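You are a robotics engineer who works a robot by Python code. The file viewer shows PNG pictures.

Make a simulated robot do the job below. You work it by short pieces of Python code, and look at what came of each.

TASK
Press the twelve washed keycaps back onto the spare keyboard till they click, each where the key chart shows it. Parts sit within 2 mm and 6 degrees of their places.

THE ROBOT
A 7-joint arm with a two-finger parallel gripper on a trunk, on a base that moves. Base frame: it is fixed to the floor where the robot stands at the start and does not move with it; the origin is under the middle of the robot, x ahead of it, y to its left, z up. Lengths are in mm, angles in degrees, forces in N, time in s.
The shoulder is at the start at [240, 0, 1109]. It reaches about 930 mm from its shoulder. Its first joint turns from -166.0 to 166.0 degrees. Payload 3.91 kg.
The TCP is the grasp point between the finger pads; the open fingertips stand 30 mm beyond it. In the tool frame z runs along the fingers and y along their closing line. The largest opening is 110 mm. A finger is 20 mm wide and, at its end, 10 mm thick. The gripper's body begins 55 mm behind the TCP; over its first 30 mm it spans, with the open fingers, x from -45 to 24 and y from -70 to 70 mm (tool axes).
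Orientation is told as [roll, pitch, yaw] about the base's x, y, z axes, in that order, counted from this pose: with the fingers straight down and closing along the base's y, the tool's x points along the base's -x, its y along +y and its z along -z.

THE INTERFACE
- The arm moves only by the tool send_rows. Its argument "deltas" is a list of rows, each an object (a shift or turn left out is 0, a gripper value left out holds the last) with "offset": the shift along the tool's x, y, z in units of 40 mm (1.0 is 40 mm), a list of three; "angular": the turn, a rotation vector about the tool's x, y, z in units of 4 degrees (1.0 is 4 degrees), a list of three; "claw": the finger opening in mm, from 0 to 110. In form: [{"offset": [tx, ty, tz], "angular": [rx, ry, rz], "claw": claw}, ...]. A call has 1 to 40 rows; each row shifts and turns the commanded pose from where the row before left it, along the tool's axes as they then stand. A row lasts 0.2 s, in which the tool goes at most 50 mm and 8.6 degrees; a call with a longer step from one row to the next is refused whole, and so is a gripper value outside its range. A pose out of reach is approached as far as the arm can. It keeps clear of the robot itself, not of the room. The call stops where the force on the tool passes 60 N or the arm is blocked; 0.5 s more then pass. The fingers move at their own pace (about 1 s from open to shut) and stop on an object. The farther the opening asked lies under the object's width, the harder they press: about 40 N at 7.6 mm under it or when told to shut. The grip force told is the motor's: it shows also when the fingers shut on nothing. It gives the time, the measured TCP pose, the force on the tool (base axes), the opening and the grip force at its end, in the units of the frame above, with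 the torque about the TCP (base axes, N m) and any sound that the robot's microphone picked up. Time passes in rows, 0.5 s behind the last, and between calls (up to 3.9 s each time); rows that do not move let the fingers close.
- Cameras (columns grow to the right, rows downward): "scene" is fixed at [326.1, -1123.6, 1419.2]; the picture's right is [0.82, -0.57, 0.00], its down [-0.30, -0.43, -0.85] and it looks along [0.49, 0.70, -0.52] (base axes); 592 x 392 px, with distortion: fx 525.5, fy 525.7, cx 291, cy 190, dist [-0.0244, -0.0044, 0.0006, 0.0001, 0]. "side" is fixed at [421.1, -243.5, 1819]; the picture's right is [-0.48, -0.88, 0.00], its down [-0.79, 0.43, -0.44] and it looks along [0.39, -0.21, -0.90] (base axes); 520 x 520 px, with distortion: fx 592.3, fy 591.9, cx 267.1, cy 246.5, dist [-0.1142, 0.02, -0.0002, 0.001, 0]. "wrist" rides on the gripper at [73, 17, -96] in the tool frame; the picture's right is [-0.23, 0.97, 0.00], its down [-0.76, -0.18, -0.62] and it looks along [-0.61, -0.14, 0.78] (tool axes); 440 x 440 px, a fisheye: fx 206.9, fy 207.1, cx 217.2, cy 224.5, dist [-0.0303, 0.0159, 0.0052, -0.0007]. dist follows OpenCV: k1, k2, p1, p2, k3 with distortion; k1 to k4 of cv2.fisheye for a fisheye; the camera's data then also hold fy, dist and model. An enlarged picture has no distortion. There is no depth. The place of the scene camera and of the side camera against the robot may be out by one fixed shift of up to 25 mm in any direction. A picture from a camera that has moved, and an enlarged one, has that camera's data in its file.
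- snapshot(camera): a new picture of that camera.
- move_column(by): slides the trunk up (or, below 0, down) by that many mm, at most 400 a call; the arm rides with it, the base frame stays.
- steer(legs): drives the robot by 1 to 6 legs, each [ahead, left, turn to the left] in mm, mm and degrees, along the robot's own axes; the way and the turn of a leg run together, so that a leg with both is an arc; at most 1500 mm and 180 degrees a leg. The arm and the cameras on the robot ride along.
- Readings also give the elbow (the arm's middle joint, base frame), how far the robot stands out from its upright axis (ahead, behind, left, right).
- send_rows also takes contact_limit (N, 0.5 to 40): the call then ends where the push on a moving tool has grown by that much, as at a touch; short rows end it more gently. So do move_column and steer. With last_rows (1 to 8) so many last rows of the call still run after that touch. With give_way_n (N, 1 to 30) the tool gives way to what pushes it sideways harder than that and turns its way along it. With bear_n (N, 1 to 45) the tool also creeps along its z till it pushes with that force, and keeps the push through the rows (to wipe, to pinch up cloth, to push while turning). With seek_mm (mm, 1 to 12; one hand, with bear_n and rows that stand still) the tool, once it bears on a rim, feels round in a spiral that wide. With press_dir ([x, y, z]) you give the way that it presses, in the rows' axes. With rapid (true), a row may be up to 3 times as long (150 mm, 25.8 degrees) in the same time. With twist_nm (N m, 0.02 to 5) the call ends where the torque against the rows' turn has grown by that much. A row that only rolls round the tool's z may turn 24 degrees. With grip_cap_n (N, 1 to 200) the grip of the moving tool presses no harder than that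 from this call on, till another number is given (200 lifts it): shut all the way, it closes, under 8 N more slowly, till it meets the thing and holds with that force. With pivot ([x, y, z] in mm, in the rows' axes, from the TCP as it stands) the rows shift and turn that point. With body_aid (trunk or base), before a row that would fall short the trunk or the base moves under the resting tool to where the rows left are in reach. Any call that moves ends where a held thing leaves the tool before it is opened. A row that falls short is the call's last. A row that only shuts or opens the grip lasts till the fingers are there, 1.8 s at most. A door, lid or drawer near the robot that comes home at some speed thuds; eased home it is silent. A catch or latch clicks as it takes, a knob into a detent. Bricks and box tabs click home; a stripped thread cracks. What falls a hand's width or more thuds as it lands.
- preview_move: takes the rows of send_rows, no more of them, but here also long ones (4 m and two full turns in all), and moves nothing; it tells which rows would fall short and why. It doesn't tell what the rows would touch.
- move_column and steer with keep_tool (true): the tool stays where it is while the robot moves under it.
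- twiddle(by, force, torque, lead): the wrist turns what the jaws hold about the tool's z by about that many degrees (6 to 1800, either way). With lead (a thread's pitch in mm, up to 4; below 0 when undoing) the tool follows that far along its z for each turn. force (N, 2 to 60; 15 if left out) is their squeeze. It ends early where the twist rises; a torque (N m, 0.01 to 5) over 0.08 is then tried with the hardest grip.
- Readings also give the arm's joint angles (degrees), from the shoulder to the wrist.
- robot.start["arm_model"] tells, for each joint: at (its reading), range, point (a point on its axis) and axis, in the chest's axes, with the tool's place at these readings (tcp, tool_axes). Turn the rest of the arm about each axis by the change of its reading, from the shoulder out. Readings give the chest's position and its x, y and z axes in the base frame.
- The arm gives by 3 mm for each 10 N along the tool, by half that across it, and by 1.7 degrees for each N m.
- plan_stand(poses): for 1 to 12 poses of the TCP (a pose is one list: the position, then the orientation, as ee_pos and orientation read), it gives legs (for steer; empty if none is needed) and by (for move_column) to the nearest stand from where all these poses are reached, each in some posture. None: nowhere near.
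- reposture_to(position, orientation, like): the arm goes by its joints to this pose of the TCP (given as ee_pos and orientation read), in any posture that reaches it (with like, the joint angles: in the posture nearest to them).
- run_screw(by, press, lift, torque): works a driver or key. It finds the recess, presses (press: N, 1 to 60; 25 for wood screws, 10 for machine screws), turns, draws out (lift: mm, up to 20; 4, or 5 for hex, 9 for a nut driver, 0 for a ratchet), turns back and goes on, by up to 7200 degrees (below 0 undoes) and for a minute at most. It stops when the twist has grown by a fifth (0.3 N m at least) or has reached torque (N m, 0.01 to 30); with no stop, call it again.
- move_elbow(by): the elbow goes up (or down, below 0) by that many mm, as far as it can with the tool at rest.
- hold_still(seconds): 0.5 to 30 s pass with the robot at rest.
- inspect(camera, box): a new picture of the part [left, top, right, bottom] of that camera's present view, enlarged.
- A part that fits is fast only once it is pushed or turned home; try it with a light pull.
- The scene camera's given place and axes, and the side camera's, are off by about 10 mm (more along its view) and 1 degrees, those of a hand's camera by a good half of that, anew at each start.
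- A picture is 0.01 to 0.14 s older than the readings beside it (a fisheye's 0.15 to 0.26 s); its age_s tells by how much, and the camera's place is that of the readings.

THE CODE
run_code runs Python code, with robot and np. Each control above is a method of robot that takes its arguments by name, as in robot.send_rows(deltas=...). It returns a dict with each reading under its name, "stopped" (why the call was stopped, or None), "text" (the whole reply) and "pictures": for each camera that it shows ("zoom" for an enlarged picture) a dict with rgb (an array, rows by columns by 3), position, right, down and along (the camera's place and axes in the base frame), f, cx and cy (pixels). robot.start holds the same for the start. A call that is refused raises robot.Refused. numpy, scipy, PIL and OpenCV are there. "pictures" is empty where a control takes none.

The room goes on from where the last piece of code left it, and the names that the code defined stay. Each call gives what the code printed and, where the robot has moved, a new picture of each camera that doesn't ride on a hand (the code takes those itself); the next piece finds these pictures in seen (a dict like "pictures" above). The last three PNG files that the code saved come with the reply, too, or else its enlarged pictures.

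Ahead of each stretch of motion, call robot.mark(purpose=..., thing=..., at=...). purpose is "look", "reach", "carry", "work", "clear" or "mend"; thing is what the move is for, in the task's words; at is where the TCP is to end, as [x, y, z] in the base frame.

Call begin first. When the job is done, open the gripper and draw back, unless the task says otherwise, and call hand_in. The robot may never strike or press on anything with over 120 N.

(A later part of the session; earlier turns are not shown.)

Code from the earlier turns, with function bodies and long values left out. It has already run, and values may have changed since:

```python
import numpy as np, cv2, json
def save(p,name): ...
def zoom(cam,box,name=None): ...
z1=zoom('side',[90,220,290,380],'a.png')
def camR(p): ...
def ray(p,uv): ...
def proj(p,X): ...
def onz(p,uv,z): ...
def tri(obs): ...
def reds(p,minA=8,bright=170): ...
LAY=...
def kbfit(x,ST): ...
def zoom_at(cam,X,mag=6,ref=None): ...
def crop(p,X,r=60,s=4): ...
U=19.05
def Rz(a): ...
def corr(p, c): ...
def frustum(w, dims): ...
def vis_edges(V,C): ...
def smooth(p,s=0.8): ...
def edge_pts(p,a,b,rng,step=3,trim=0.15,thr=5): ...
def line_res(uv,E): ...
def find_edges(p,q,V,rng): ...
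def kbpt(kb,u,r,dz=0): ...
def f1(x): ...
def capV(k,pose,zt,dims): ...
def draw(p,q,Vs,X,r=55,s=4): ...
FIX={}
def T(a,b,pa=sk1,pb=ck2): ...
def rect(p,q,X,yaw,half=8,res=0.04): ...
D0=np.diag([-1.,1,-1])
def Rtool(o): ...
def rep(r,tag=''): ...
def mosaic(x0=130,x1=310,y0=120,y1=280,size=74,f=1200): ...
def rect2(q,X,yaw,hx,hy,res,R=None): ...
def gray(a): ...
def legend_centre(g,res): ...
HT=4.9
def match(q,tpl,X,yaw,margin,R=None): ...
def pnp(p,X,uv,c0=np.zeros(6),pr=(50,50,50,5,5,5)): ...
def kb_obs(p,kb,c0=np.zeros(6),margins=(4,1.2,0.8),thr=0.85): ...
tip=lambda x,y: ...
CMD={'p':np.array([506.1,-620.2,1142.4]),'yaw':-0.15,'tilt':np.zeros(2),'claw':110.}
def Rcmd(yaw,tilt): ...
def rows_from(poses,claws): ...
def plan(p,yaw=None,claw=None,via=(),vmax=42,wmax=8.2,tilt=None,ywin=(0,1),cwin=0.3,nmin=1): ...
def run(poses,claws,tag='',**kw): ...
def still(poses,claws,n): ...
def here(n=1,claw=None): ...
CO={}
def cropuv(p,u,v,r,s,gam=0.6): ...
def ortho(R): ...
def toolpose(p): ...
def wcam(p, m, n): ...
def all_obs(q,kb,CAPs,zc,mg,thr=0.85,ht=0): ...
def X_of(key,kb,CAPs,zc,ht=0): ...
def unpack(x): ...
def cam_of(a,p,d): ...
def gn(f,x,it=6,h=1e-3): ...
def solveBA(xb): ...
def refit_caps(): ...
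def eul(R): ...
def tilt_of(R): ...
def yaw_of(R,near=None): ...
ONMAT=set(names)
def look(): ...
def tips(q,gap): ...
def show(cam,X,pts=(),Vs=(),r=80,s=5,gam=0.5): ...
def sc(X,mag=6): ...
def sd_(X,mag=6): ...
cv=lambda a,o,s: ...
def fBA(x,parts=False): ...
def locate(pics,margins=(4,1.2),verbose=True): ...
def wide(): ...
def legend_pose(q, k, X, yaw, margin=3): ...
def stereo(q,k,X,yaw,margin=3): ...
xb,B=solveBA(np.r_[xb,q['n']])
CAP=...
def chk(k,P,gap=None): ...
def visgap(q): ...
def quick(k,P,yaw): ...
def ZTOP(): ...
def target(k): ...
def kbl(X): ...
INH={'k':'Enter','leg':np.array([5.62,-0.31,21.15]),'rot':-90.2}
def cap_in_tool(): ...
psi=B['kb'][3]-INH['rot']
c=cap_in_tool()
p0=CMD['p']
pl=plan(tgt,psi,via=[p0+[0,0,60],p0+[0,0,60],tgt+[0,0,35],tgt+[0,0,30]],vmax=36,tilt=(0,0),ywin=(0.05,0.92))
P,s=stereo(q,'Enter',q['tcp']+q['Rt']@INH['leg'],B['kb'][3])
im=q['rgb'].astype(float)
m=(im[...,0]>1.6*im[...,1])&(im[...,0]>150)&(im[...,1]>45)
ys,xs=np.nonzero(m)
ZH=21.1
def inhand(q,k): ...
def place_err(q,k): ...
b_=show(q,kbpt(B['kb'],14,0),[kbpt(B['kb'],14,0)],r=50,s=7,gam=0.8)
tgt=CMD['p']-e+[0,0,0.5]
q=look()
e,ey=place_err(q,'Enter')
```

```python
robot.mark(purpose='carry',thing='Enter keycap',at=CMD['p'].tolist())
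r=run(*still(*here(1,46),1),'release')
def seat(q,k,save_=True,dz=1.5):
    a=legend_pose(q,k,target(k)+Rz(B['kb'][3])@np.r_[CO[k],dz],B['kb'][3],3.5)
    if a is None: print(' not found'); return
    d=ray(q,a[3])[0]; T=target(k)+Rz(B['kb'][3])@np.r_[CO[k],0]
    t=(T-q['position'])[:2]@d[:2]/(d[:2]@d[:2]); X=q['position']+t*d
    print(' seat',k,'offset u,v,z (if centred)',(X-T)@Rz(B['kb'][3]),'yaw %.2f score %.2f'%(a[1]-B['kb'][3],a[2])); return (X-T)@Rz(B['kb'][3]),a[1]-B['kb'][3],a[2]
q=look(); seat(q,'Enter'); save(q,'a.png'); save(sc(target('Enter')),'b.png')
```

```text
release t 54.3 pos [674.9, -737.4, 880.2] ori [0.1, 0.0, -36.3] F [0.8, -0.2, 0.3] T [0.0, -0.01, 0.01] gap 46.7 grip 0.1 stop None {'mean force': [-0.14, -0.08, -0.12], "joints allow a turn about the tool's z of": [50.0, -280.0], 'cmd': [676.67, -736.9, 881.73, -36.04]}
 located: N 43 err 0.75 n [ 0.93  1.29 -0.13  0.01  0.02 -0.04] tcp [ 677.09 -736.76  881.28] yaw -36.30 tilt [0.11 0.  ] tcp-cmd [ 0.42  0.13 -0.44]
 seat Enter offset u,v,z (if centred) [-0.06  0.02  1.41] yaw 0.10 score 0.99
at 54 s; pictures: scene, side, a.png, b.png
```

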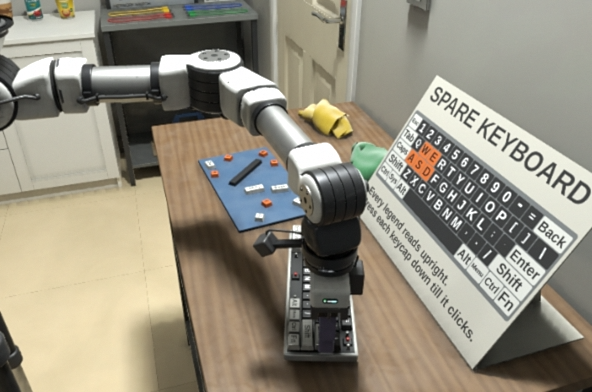

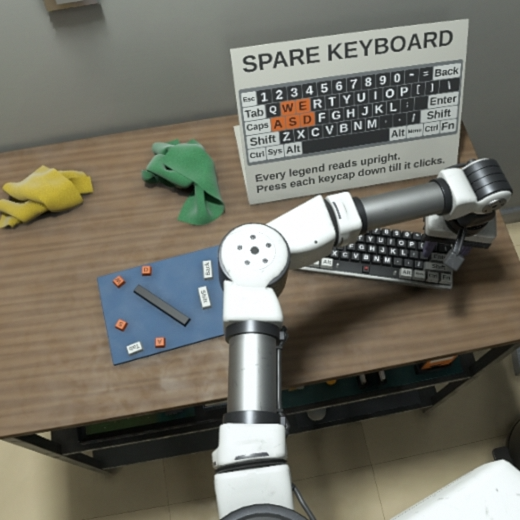

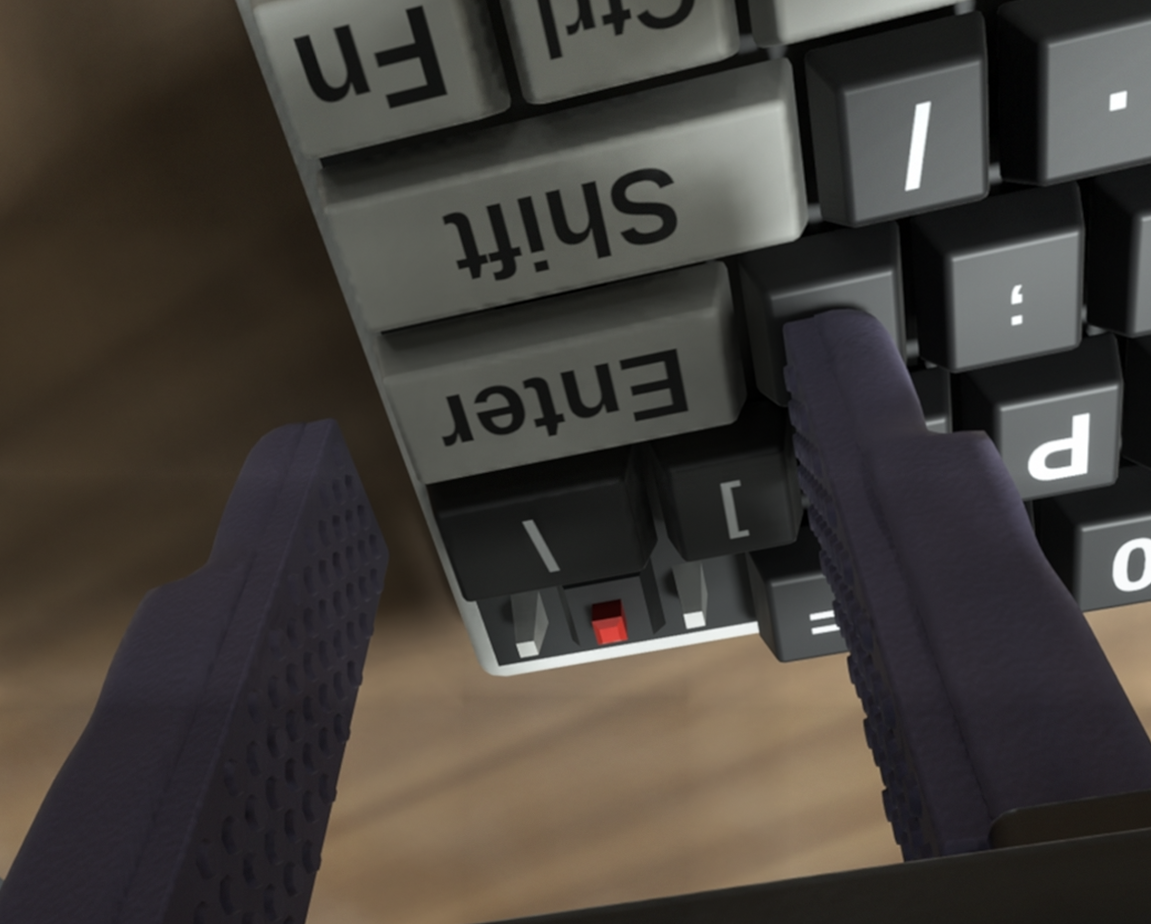

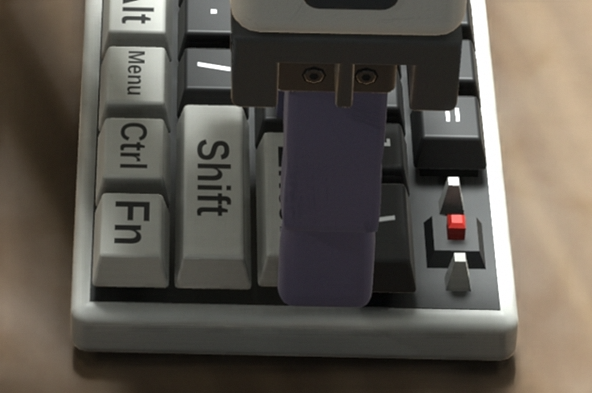

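```python
offc=q['tcp']-CMD['p']
top=target('Enter')+[0,0,30]-offc
robot.mark(purpose='work',thing='Enter keycap',at=(top+offc).tolist())
a=plan(top+[0,0,4.5],via=[CMD['p']+[0,0,4]],nmin=2)
poses=a[0]+[a[0][-1]]+[(top+[0,0,z],CMD['yaw'],CMD['tilt']) for z in(2,0,-1.5,-3,-3,-3)]
claws=[None]*len(a[0])+[13]+[None]*6
r=run(poses,claws,'press'); print(r['text'])
q=look(); print(q['tcp'][2]-30-ZTOP()); save(q,'a.png'); save(sc(target('Enter')),'b.png')
```

```text
press t 58.8 pos [671.8, -733.3, 881.7] ori [0.1, -0.1, -36.3] F [0.2, 0.7, 8.1] T [-0.02, -0.04, 0.0] gap 12.5 grip 0.0 stop None {'mean force': [0.45, 0.86, 8.61], "joints allow a turn about the tool's z of": [50.0, -280.0], 'cmd': [672.15, -733.32, 878.09, -36.04]}
time_s: 58.8
ee_pos: [671.8, -733.3, 881.7]
orientation: [0.1, -0.1, -36.3]
wrist_force: [0.2, 0.7, 8.1]
mean force: [0.45, 0.86, 8.61]
torque: [-0.02, -0.04, 0.0]
finger_gap: 12.5
grip_force: 0.0
joint angles: [19.6, 89.7, 93.2, 83.0, 90.0, 86.8, 113.5]
elbow: [717.3, -376.8, 1106.3]
joints allow a turn about the tool's z of: [50.0, -280.0]
trunk travel left (down, up): [-624.0, 59.0]
robot x, y, heading: [146.2, -222.2, -0.4]
stands out: [627.0, 340.0, 340.0, 571.0]
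chest position: [288.9, -220.3, 1109.3]
chest axes: [[1.0, -0.003, 0.0005], [0.003, 1.0, -0.0005], [-0.0005, 0.0005, 1.0]]
 located: N 45 err 0.81 n [ 1.09  0.13 -0.38  0.01 -0.08 -0.1 ] tcp [ 672.22 -733.11  881.83] yaw -36.26 tilt [ 0.01 -0.08] tcp-cmd [0.08 0.21 3.73]
1.1774320476492903
at 59 s; pictures: scene, side, a.png, b.png
```

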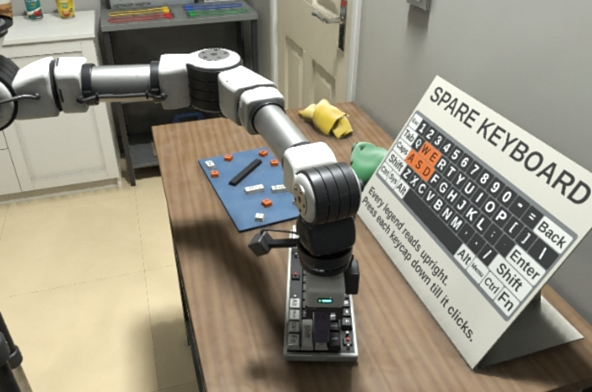

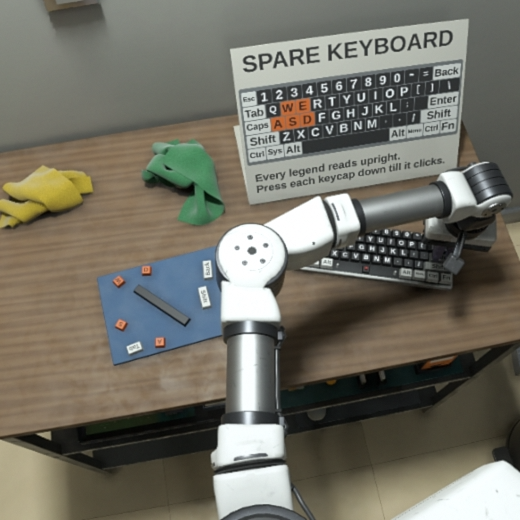

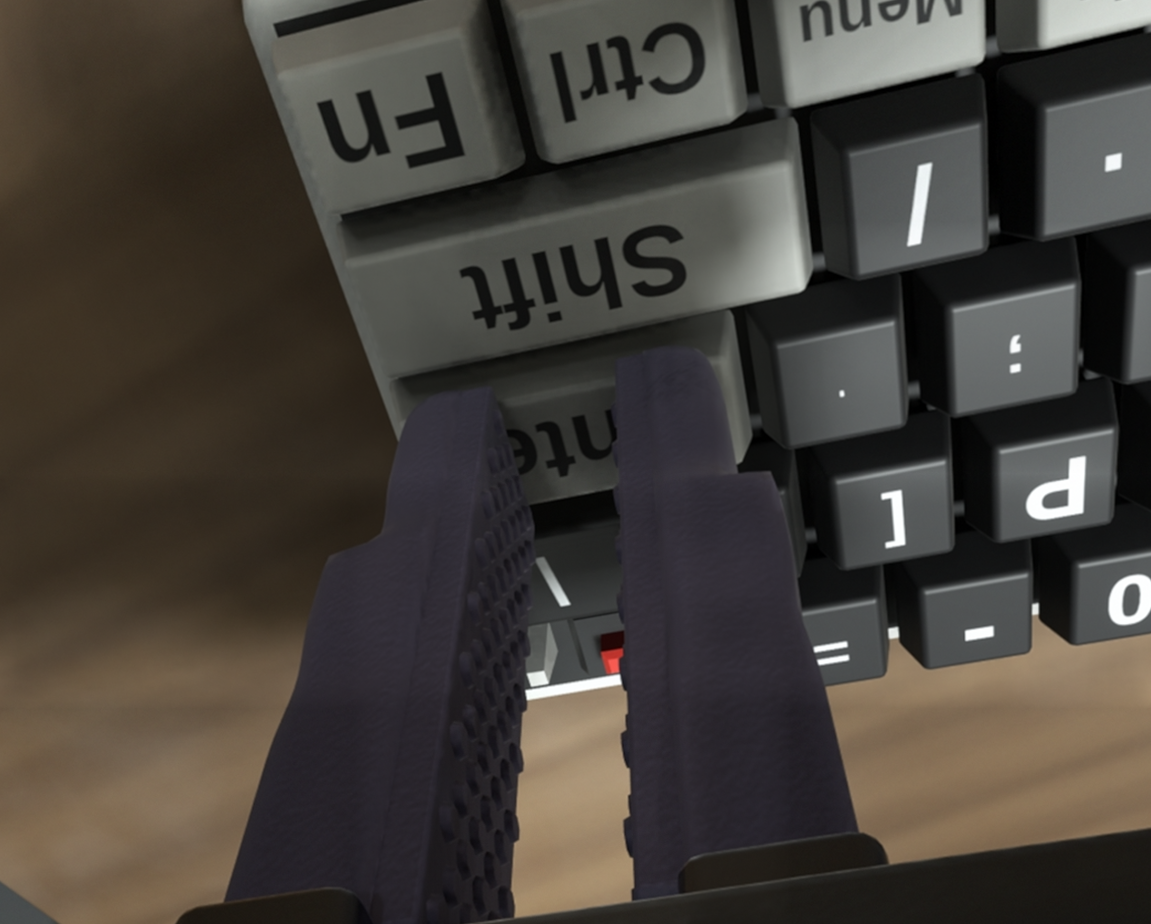

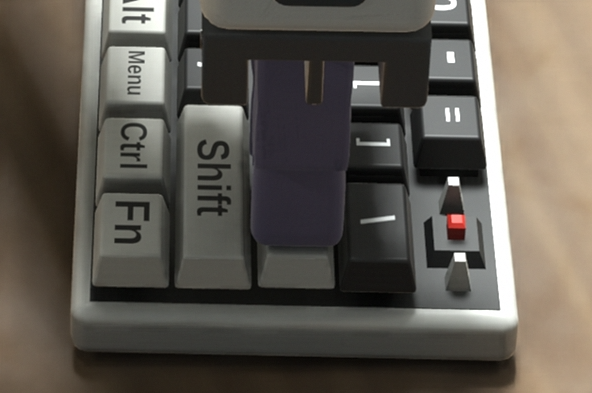

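```python
r=run(*still(*plan(CMD['p']-[0,0,4.2],nmin=3),2),'press')
q=look(); print(q['tcp'][2]-30-ZTOP()); save(sc(target('Enter')),'b.png')
```

```text
press t 59.9 pos [671.9, -733.4, 879.7] ori [0.0, -0.3, -36.3] F [-0.5, 0.1, 15.1] T [0.06, 0.03, 0.0] gap 12.5 grip 0.1 stop None {'mean force': [-0.52, 0.48, 14.55], "joints allow a turn about the tool's z of": [50.0, -280.0], 'heard': 'snap', 'cmd': [672.15, -733.32, 873.89, -36.04]}
 located: N 43 err 0.76 n [ 0.38 -0.15 -0.18  0.09 -0.06 -0.08] tcp [ 672.2  -732.98  880.76] yaw -36.30 tilt [-0.12 -0.09] tcp-cmd [0.05 0.33 6.86]
0.1058422892276667
at 60 s; pictures: scene, side, b.png
```

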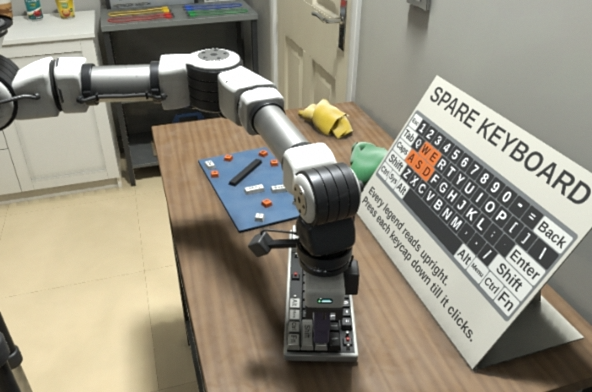

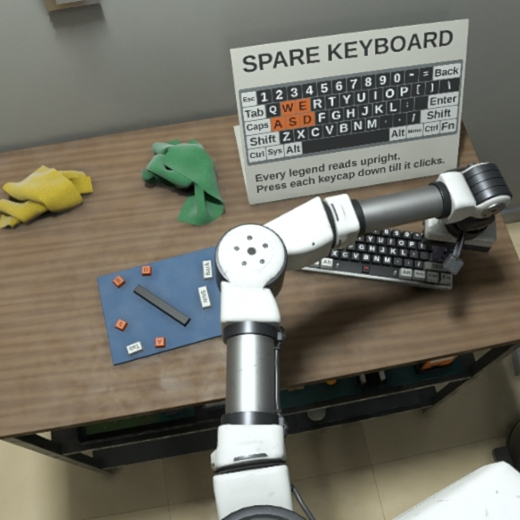

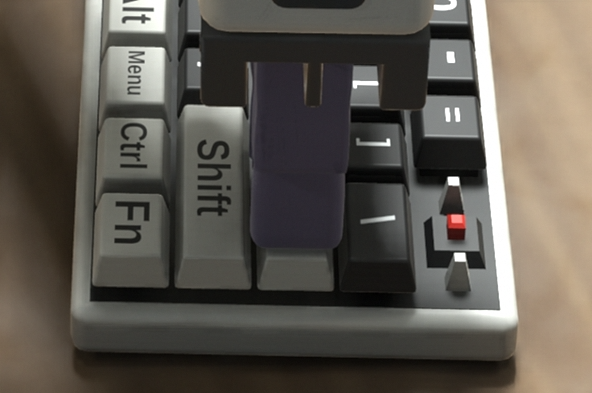

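```python
SEATED={'Enter'}
def box(c,yaw,hx,hy): return np.array(c[:2])+np.array([[-hx,-hy],[hx,-hy],[hx,hy],[-hx,hy]])@Rz(yaw)[:2,:2].T
def sep(A,Bq):
    best=-1e9
    for Pq in(A,Bq):
        for i in range(2):
            n=Pq[i+1]-Pq[i]; n=n/np.linalg.norm(n); a=A@n;b=Bq@n; best=max(best,a.min()-b.max(),b.min()-a.max())
    return best
def feet(c,psi,gap): return [box(np.array(c[:2])+Rz(psi)[:2,:2]@[0,sg*(gap/2+5.3)],psi,10,5.3) for sg in(1,-1)]
def capbox(k): return box(CAP[k],CAP[k][2],9.05+(LAY[k][2]-1)*U/2,9.05)
def width(k,rot): return 18.05+((LAY[k][2]-1)*U if abs(abs((rot+180)%360-180)-90)<20 else 0)
MAT=onz(corr(z1,B['cs']),[(22,201),(428,94),(496,305),(64,427)],828)[:,:2]
ORDER=[('E',1.8),('Caps',16.4),('D',-24.5),('A',-24.3),('Esc',137.7),('Tab',-5),('S',127.6),('Space',28.4),('Shift',76.7),('W',107),('Back',68.8)]
def pickpsi(k,approx): return approx+(CAP[k][2]-approx+45)%90-45
left=set(ONMAT)
for k,ps in ORDER:
    ps=pickpsi(k,ps); left.discard(k); w=width(k,CAP[k][2]-ps); c=CAP[k][:2]+Rz(ps)[:2,0]*6.5
    F=feet(c,ps,w+5)
    print(k,round(ps,1),w,'clear',min([(round(sep(f,capbox(o)),1),o) for f in F for o in left]+[(99,'')]),'inside mat',min(round(cv2.pointPolygonTest(MAT.astype(np.float32),tuple(map(float,p)),True),1) for f in F for p in f))
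def pick(k,approx,zc=849.4,fg=5):
    ps=pickpsi(k,approx); rot=(CAP[k][2]-ps+180)%360-180; w=width(k,rot)
    xh=-Rz(ps)[:,0]; ax=np.cross([0,0,1],xh)[:2]; tl=np.array([0.2,0.46])+1.0*ax
    tgt=np.r_[CAP[k][:2]+[0.3,0],860]-6.5*xh; p0=CMD['p']
    up=np.r_[p0[:2],915]
    robot.mark(purpose='reach',thing=k+' keycap',at=[*tgt[:2],858])
    poses,claws=plan(tgt,ps,w+5,via=[up,up,tgt+[0,0,65],tgt+[0,0,55],tgt+[0,0,45]],vmax=38,tilt=tl,ywin=(0.08,0.85),cwin=0.2)
    poses+=[(np.r_[tgt[:2],z],ps,tl) for z in(856,852.5,zc,zc)]; claws+=[None]*4
    pv=robot.preview_move(deltas=rows_from(poses,claws))['text']
    if 'every row' not in pv: print(pv); raise SystemExit
    r=run(poses,claws,'on mat '+k,grip_cap_n=fg)
    assert not r['stopped']
    INH.update(k=k,leg=np.array([5.6,0,21.1]),rot=rot); ONMAT.discard(k)
    r=run(*still(*here(1,0),2),'grip '+k)
    return r,w
def carry(k,hov=3.5):
    d=(B['kb'][3]-INH['rot']-CMD['yaw']+180)%360-180
    if k=='Space': d=(d+90)%180-90
    psi=CMD['yaw']+d; assert -45<psi<240
    tgt=target(k)-Rz(psi)@D0@cap_in_tool()-[0.3,0.1,0]; tgt[2]=ZTOP()+30+hov+0.5; p0=CMD['p']
    a=[(np.r_[p0[:2],z],CMD['yaw'],CMD['tilt']) for z in(852,856,861)]
    keep=CMD['p']; CMD['p']=a[-1][0]; p1=CMD['p']
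    poses,claws=plan(tgt,psi,via=[p1+[0,0,55],p1+[0,0,55],tgt+[0,0,35],tgt+[0,0,30]],vmax=36,tilt=(-0.1,0),ywin=(0.05,0.92)); CMD['p']=keep
    poses,claws=still(a+poses,[None]*3+claws,2)
    pv=robot.preview_move(deltas=rows_from(poses,claws))['text']
    if 'every row' not in pv: print(pv); raise SystemExit
    robot.mark(purpose='carry',thing=k+' keycap',at=tgt.tolist())
    return run(poses,claws,'hover '+k)
r,w=pick('E',1.8)
q=look(); inhand(q,'E'); save(q,'a.png'); save(sc(target('Enter')),'b.png')
```

```text
E 1.7 18.05 clear (np.float64(15.9), 'Back') inside mat 36.9
Caps 16.4 32.337500000000006 clear (np.float64(21.2), 'Back') inside mat -2.1
D -24.6 18.05 clear (np.float64(20.9), 'Space') inside mat -7.3
A -24.4 18.05 clear (np.float64(7.9), 'Tab') inside mat 7.2
Esc 137.7 18.05 clear (np.float64(64.5), 'Shift') inside mat -2.3
Tab -5.2 27.575000000000003 clear (np.float64(20.2), 'S') inside mat 10.8
S 127.6 18.05 clear (np.float64(53.1), 'Space') inside mat -1.5
Space 28.3 18.05 clear (np.float64(48.7), 'Shift') inside mat 58.8
Shift 76.7 41.8625 clear (np.float64(2.0), 'Back') inside mat 40.1
W 106.9 18.05 clear (99, '') inside mat -0.6
Back 69.3 37.1 clear (99, '') inside mat 10.0
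on mat E t 63.6 pos [810.4, -383.9, 857.9] ori [0.1, -0.5, 1.7] F [-0.3, 1.9, 21.7] T [-0.09, 0.22, -0.03] gap 23.4 grip 0.1 stop None {"joints allow a turn about the tool's z of": [70.0, -280.0], 'cmd': [811.09, -383.53, 849.4, 1.73]}
grip E t 69.2 pos [810.4, -384.3, 857.8] ori [0.0, -0.4, 1.7] F [-1.2, 1.1, 22.8] T [0.05, 0.21, 0.0] gap 21.3 grip 3.6 stop None {'mean force': [-0.68, 1.88, 22.87], "joints allow a turn about the tool's z of": [70.0, -280.0], 'cmd': [811.09, -383.53, 849.4, 1.73]}
 located: N 5 err 0.29 n [ 0.87  0.8  -0.33  0.04 -0.    0.06] tcp [ 810.63 -382.62  858.56] yaw 1.89 tilt [ 0.06 -0.46] tcp-cmd [-0.46  0.91  9.16]
 in hand [ 6.66 -0.48 21.1 ] rot -89.90 score 0.98 centre [ 6.71 -0.48 21.1 ] uv [552.39 434.44]
at 80 s; pictures: scene, side, a.png, b.png
```

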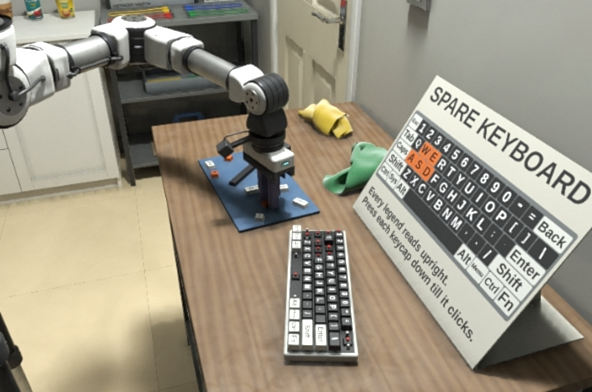

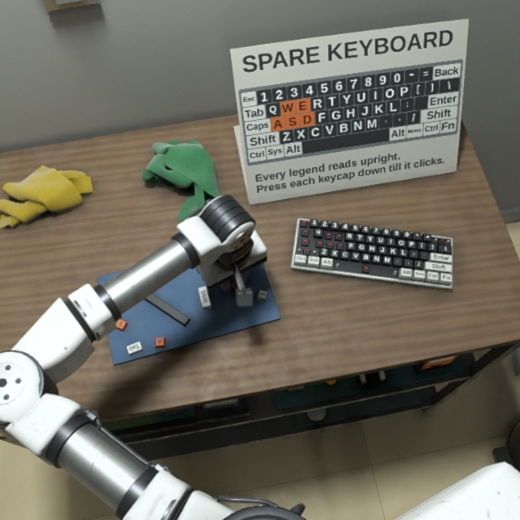

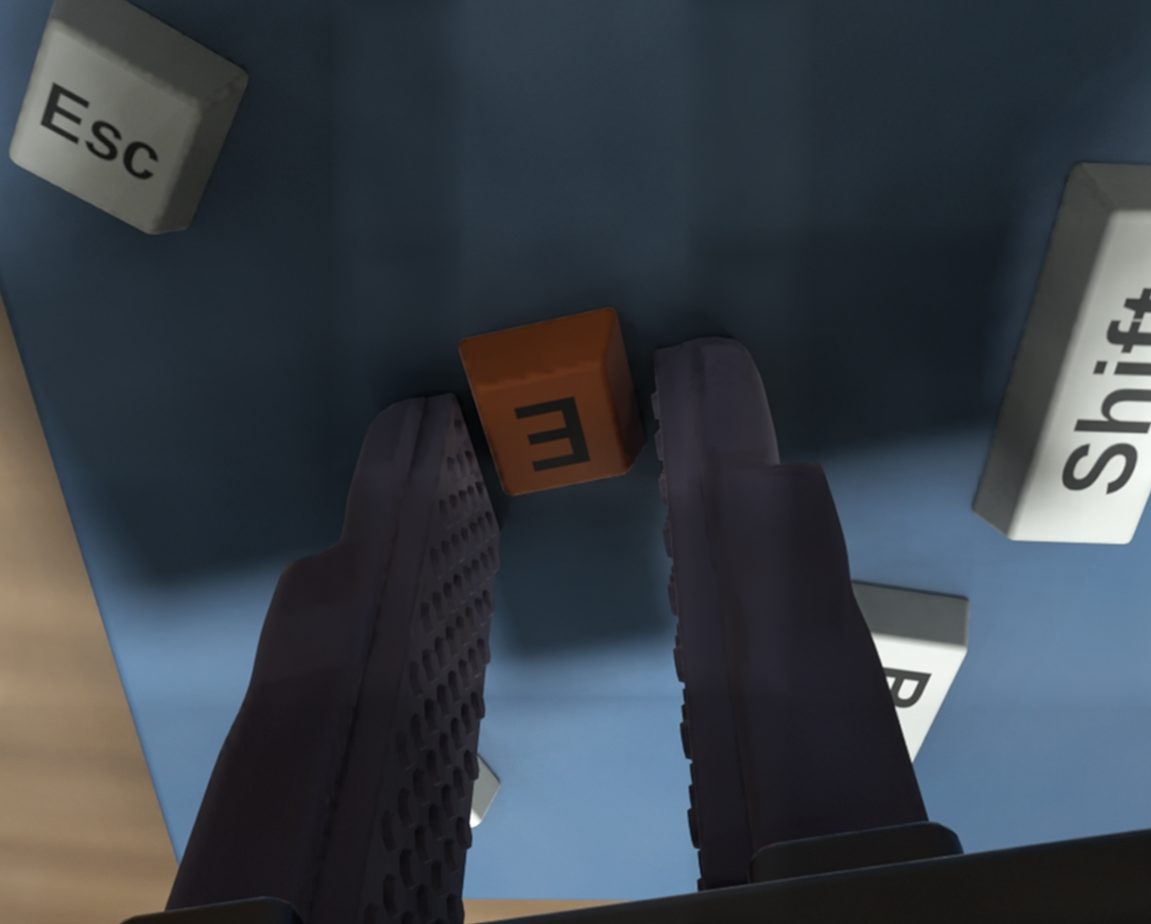

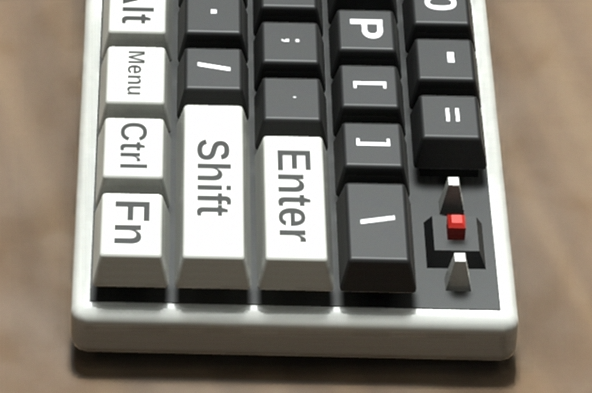

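```python
r=run(*still(*here(1,0),2),'grip',grip_cap_n=16)
q=look(); inhand(q,'E'); save(q,'a.png')
```

```text
grip t 82.7 pos [810.6, -384.2, 857.8] ori [0.0, -0.4, 1.7] F [-0.2, 0.6, 23.5] T [0.1, 0.25, -0.03] gap 17.2 grip 11.8 stop None {'mean force': [-0.79, 1.44, 22.77], "joints allow a turn about the tool's z of": [70.0, -280.0], 'cmd': [811.09, -383.53, 849.4, 1.73]}
 located: N 5 err 0.31 n [ 0.85  0.81 -0.32  0.04 -0.    0.06] tcp [ 810.77 -382.56  858.54] yaw 1.88 tilt [ 0.03 -0.44] tcp-cmd [-0.32  0.97  9.14]
 in hand [ 6.75  0.13 21.1 ] rot -89.81 score 0.97 centre [ 6.8   0.13 21.1 ] uv [557.82 432.55]
at 83 s; pictures: scene, side, a.png
```

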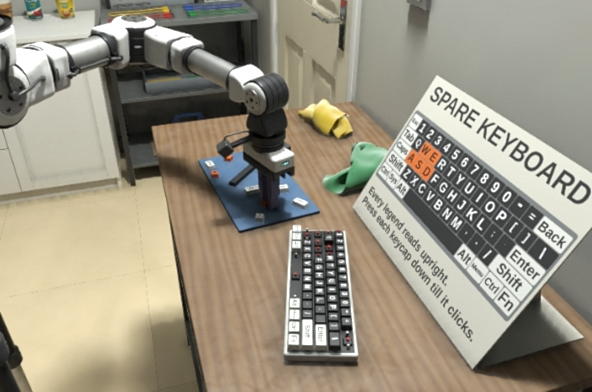

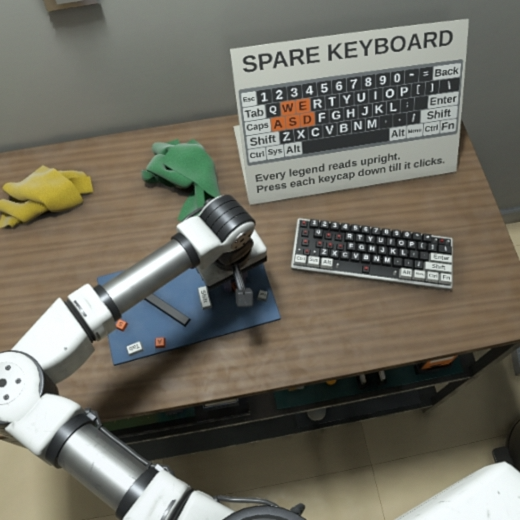

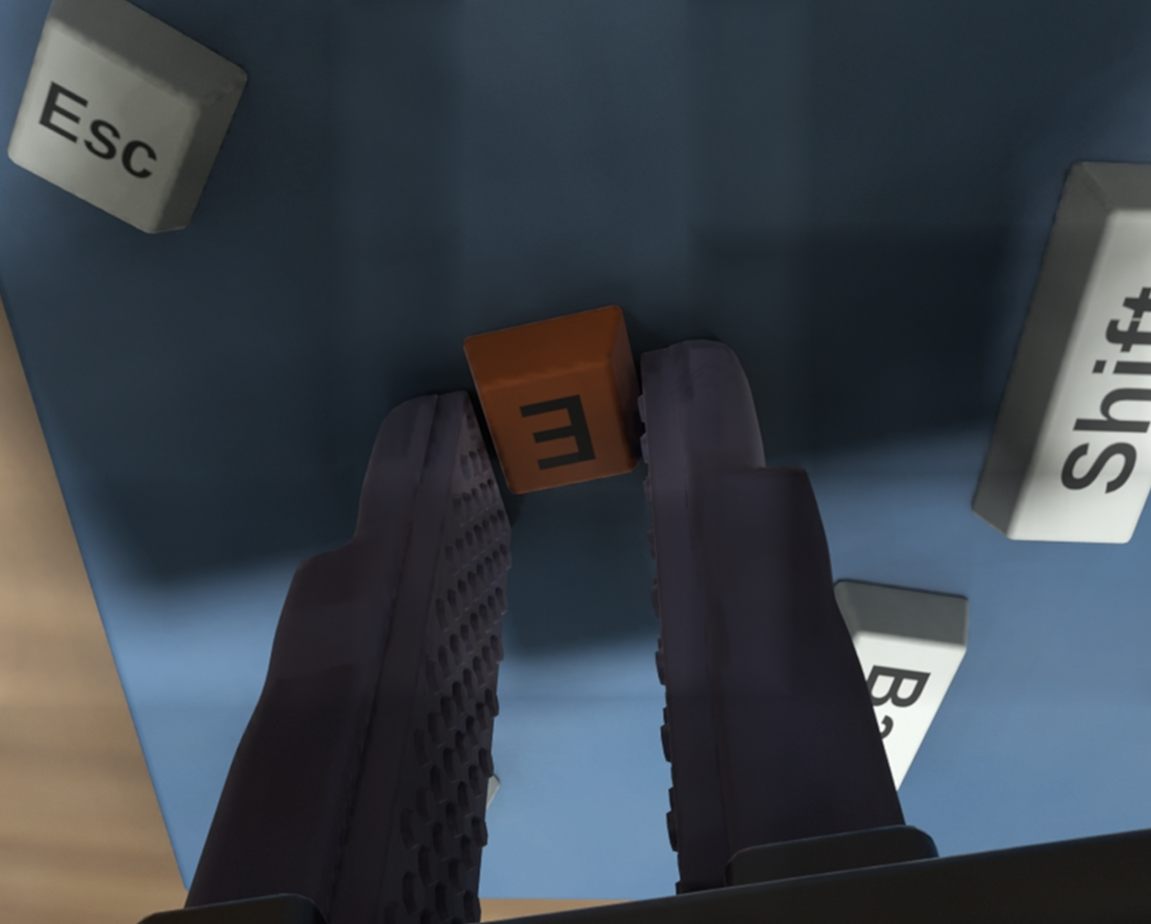

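```python
def lift(k,fg=6):
    p0=CMD['p']; robot.mark(purpose='carry',thing=k+' keycap',at=[*p0[:2],861])
    a=[(np.r_[p0[:2],z],CMD['yaw'],CMD['tilt']) for z in(p0[2],852,856,861)]
    r=run(a,[None]*4,'lift '+k,grip_cap_n=fg)
    ok=not r['stopped'] and abs(r['finger_gap']-(width(k,INH['rot'])-0.45))<0.6 and r['grip_force']>1.5
    print(' held' if ok else ' NOT HELD'); return ok
def carry(k,hov=3.5):
    d=(B['kb'][3]-INH['rot']-CMD['yaw']+180)%360-180
    if k=='Space': d=(d+90)%180-90
    psi=CMD['yaw']+d; assert -45<psi<240
    tgt=target(k)-Rz(psi)@D0@cap_in_tool()-[0.1,0.1,0]; tgt[2]=ZTOP()+30+hov+0.5; p1=CMD['p']
    poses,claws=still(*plan(tgt,psi,via=[p1+[0,0,58],p1+[0,0,58],tgt+[0,0,35],tgt+[0,0,30]],vmax=36,tilt=(-0.1,0),ywin=(0.05,0.92)),2)
    pv=robot.preview_move(deltas=rows_from(poses,claws))['text']
    if 'every row' not in pv: print(pv); raise SystemExit
    robot.mark(purpose='carry',thing=k+' keycap',at=tgt.tolist())
    return run(poses,claws,'hover '+k)
if lift('E'):
    r=carry('E')
q=look(); inhand(q,'E'); e,ey=place_err(q,'E'); save(q,'a.png'); save(sc(q['tcp']-[0,0,30]),'b.png')
```

```text
lift E t 84.0 pos [811.2, -382.2, 859.8] ori [-0.1, -0.4, 1.6] F [-0.5, -0.1, 0.6] T [-0.01, -0.01, -0.02] gap 17.3 grip 8.9 stop None {"joints allow a turn about the tool's z of": [70.0, -280.0], 'cmd': [811.09, -383.53, 861.0, 1.73]}
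 held
hover E t 86.4 pos [804.5, -598.3, 884.3] ori [0.0, -0.3, -36.4] F [-0.5, -0.4, 0.9] T [0.0, 0.01, 0.01] gap 17.4 grip 8.8 stop None {'mean force': [0.24, 0.01, -0.13], "joints allow a turn about the tool's z of": [40.0, -300.0], 'cmd': [804.49, -597.02, 884.65, -36.45]}
 located: N 49 err 0.76 n [ 0.09  1.96  0.12  0.01 -0.02 -0.05] tcp [ 804.98 -596.38  883.99] yaw -36.42 tilt [-0.13 -0.18] tcp-cmd [ 0.49  0.64 -0.66]
 in hand [ 6.54 -0.29 21.1 ] rot -90.38 score 0.91 centre [ 6.59 -0.29 21.1 ] uv [554.44 435.05]
 error u,v,z [-0.24  0.33  3.32] yaw -0.54
at 86 s; pictures: scene, side, a.png, b.png
```

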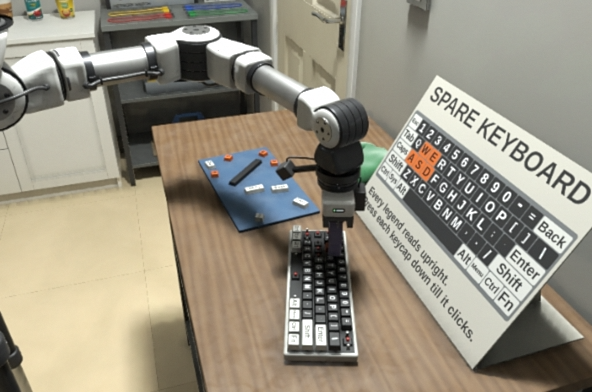

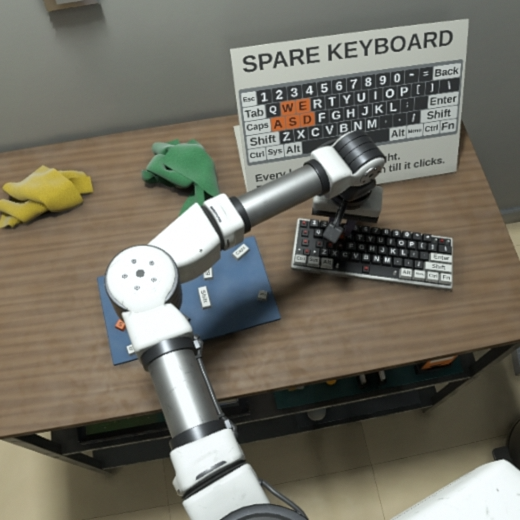

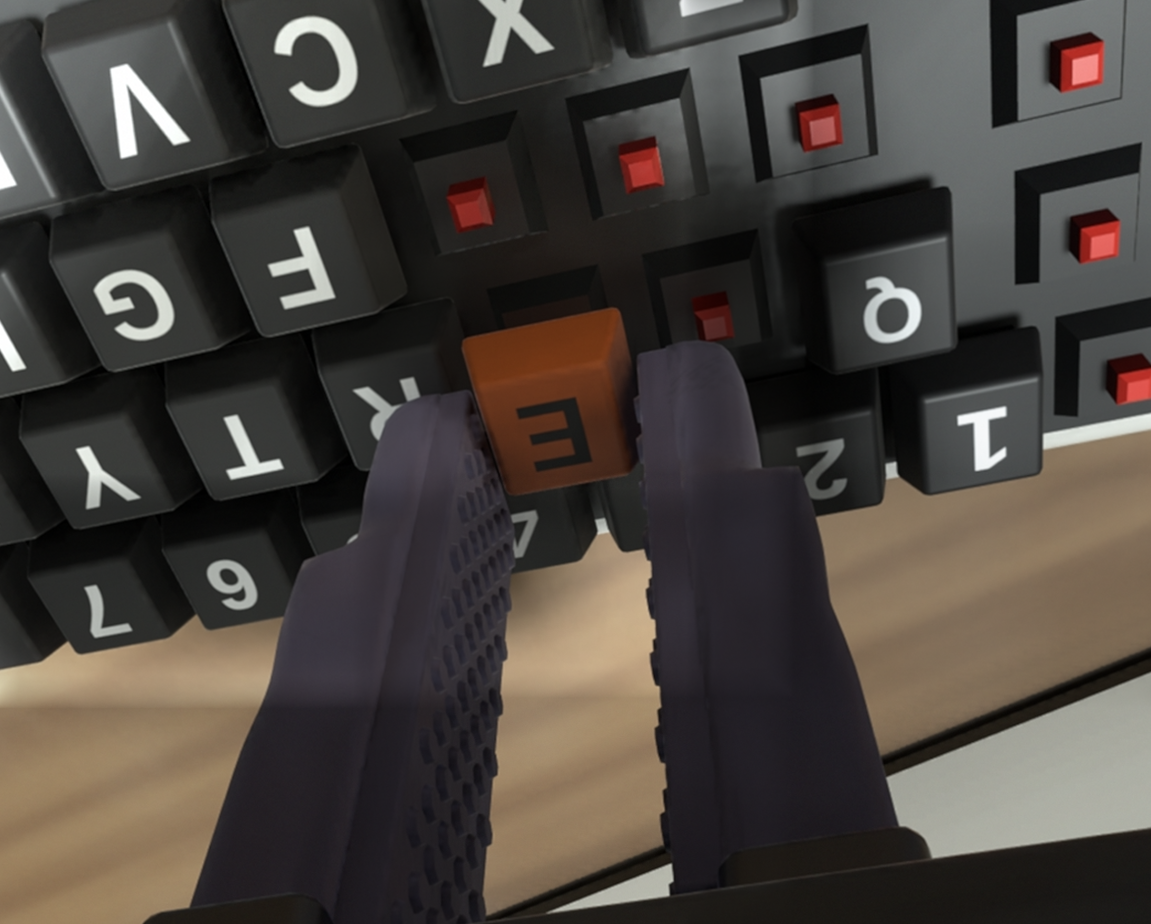

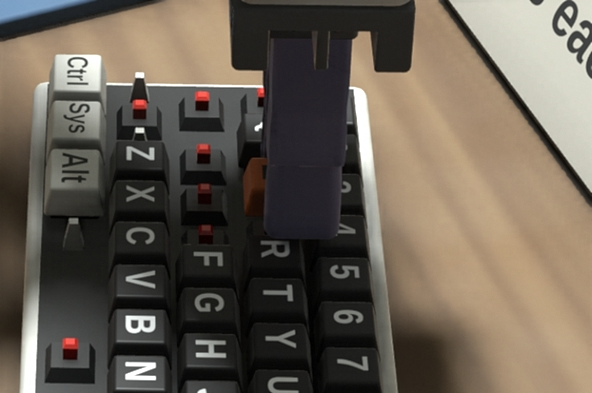

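```python
def keybox(k):
    u,rw,w=FIX[k] if k in FIX else LAY[k]
    return box(kbpt(B['kb'],u,rw),B['kb'][3],8.4+(w-1)*U/2,8.4)
def lower_release(k,q,e,ey):
    w=width(k,INH['rot']); c=q['tcp']-e
    free=min(sep(f,keybox(o)) for g in(w,w+4) for f in feet(c,CMD['yaw'],g) for o in list(FIX)+list(SEATED))>0.7
    tgt=CMD['p']-e+[0,0,-4.0 if free else 0.4]
    robot.mark(purpose='carry',thing=k+' keycap',at=tgt.tolist())
    poses,claws=still(*plan(tgt,CMD['yaw']-ey,via=[np.r_[tgt[:2],CMD['p'][2]-2]] if free else (),nmin=3 if free else 2),2)
    return run(poses+[poses[-1]]*2,claws+[w+3.5,None],'release '+k+(' (low)' if free else ''))
e=e+q['Rt']@[0,0.12,0]
r=lower_release('E',q,e,ey*0.6)
q=look(); st=seat(q,'E'); save(q,'a.png'); save(sc(target('E')),'b.png')
```

```text
release E t 88.7 pos [803.7, -598.0, 880.5] ori [0.1, -0.3, -36.4] F [0.6, 0.6, 0.0] T [0.02, 0.03, 0.01] gap 21.9 grip 0.0 stop None {'mean force': [-0.05, 0.06, -0.01], "joints allow a turn about the tool's z of": [40.0, -300.0], 'cmd': [804.02, -597.11, 881.73, -36.13]}
 located: N 49 err 0.82 n [ 0.36  1.24 -0.95  0.06  0.26 -0.04] tcp [ 803.69 -597.15  880.86] yaw -36.37 tilt [-0.01 -0.02] tcp-cmd [-0.32 -0.04 -0.87]
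 seat E offset u,v,z (if centred) [ 0.28 -0.07  1.13] yaw -1.73 score 0.98
at 89 s; pictures: scene, side, a.png, b.png
```

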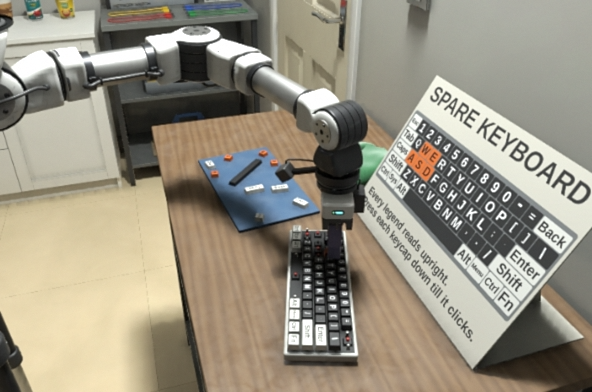

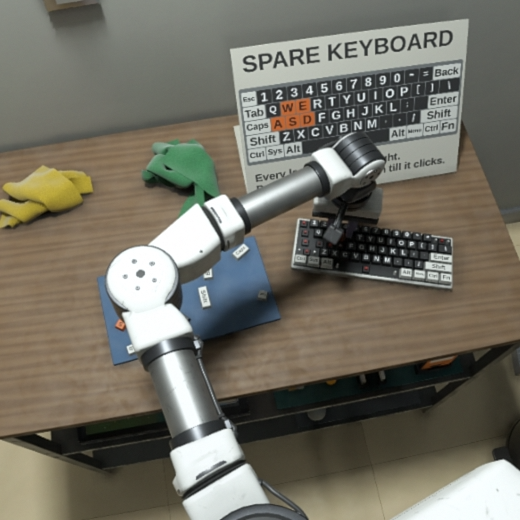

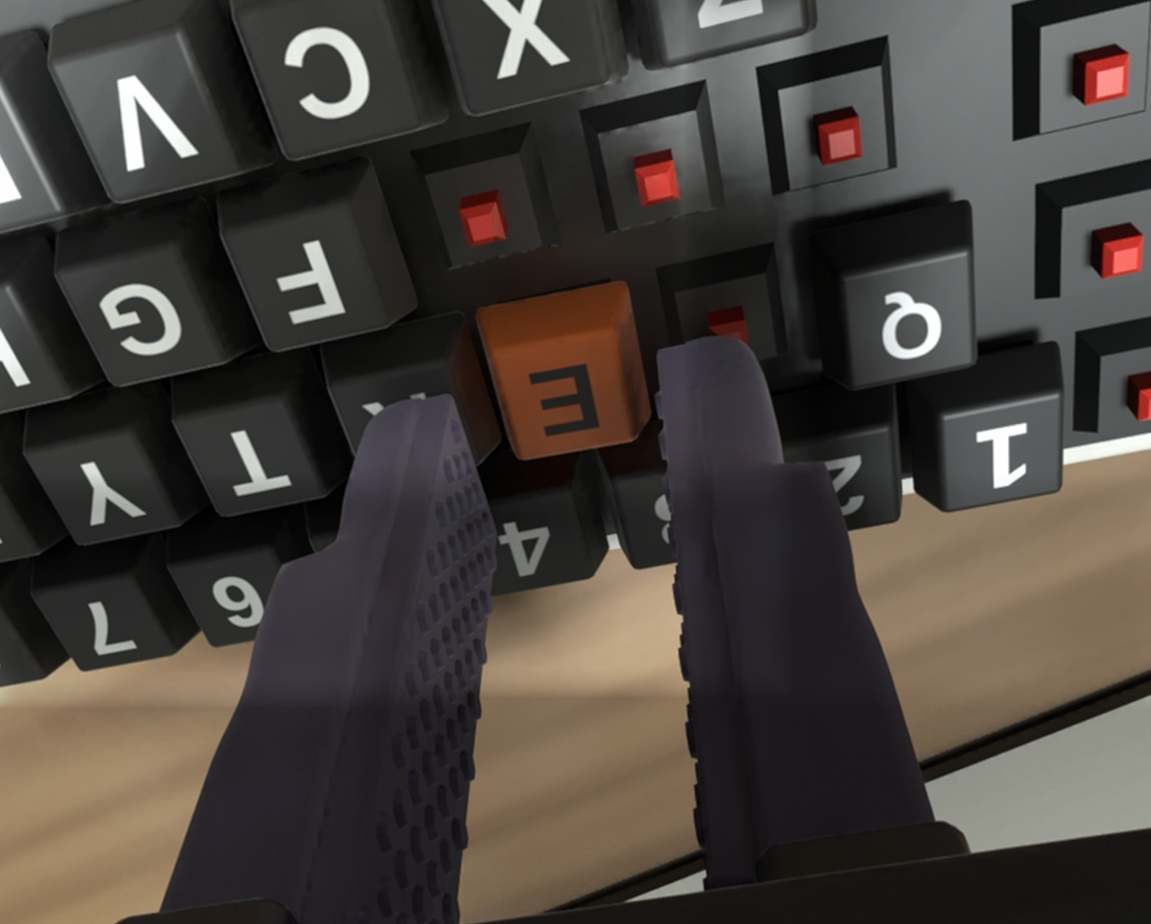

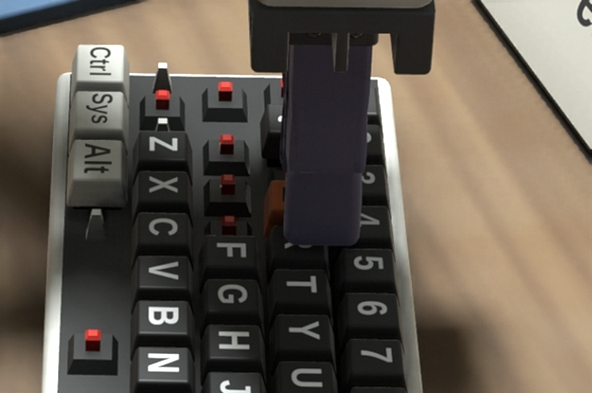

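```python
def press(k,q,deep=7.2):
    offc=q['tcp']-CMD['p']; top=target(k)+[0,0,30]-offc
    gap=13 if width(k,INH['rot'])>36 else 0
    robot.mark(purpose='work',thing=k+' keycap',at=(top+offc).tolist())
    a=plan(top+[0,0,4.5],via=[np.r_[CMD['p'][:2],top[2]+4.5]],nmin=2 if CMD['p'][2]>top[2]-1 else 3)
    zs=(2,-0.5,-3,-5.2,-deep,-deep)
    poses=a[0]+[a[0][-1]]+[(top+[0,0,z],CMD['yaw'],CMD['tilt']) for z in zs]
    r=run(poses,[None]*len(a[0])+[gap]+[None]*len(zs),'press '+k,grip_cap_n=10)
    q=look(); h=q['tcp'][2]-30-ZTOP(); print(' tips over key tops %.2f'%h)
    ok='snap' in str(r.get('heard','')) and h<0.6
    if ok: SEATED.add(k)
    return ok,q
ok,q=press('E',q); print(ok); save(q,'a.png'); save(sc(target('E')),'b.png')
```

```text
press E t 92.2 pos [799.4, -593.0, 880.7] ori [0.0, 0.0, -36.5] F [-0.8, 0.6, 16.0] T [0.0, 0.06, 0.01] gap 0.0 grip 27.9 stop None {"joints allow a turn about the tool's z of": [40.0, -300.0], 'heard': 'snap', 'cmd': [799.52, -592.73, 874.32, -36.13]}
 located: N 49 err 0.75 n [-0.33  1.09 -0.13 -0.02 -0.09  0.07] tcp [ 799.76 -592.9   880.6 ] yaw -36.40 tilt [-0.01 -0.01] tcp-cmd [ 0.24 -0.18  6.28]
 tips over key tops -0.05
True
at 92 s; pictures: scene, side, a.png, b.png
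```

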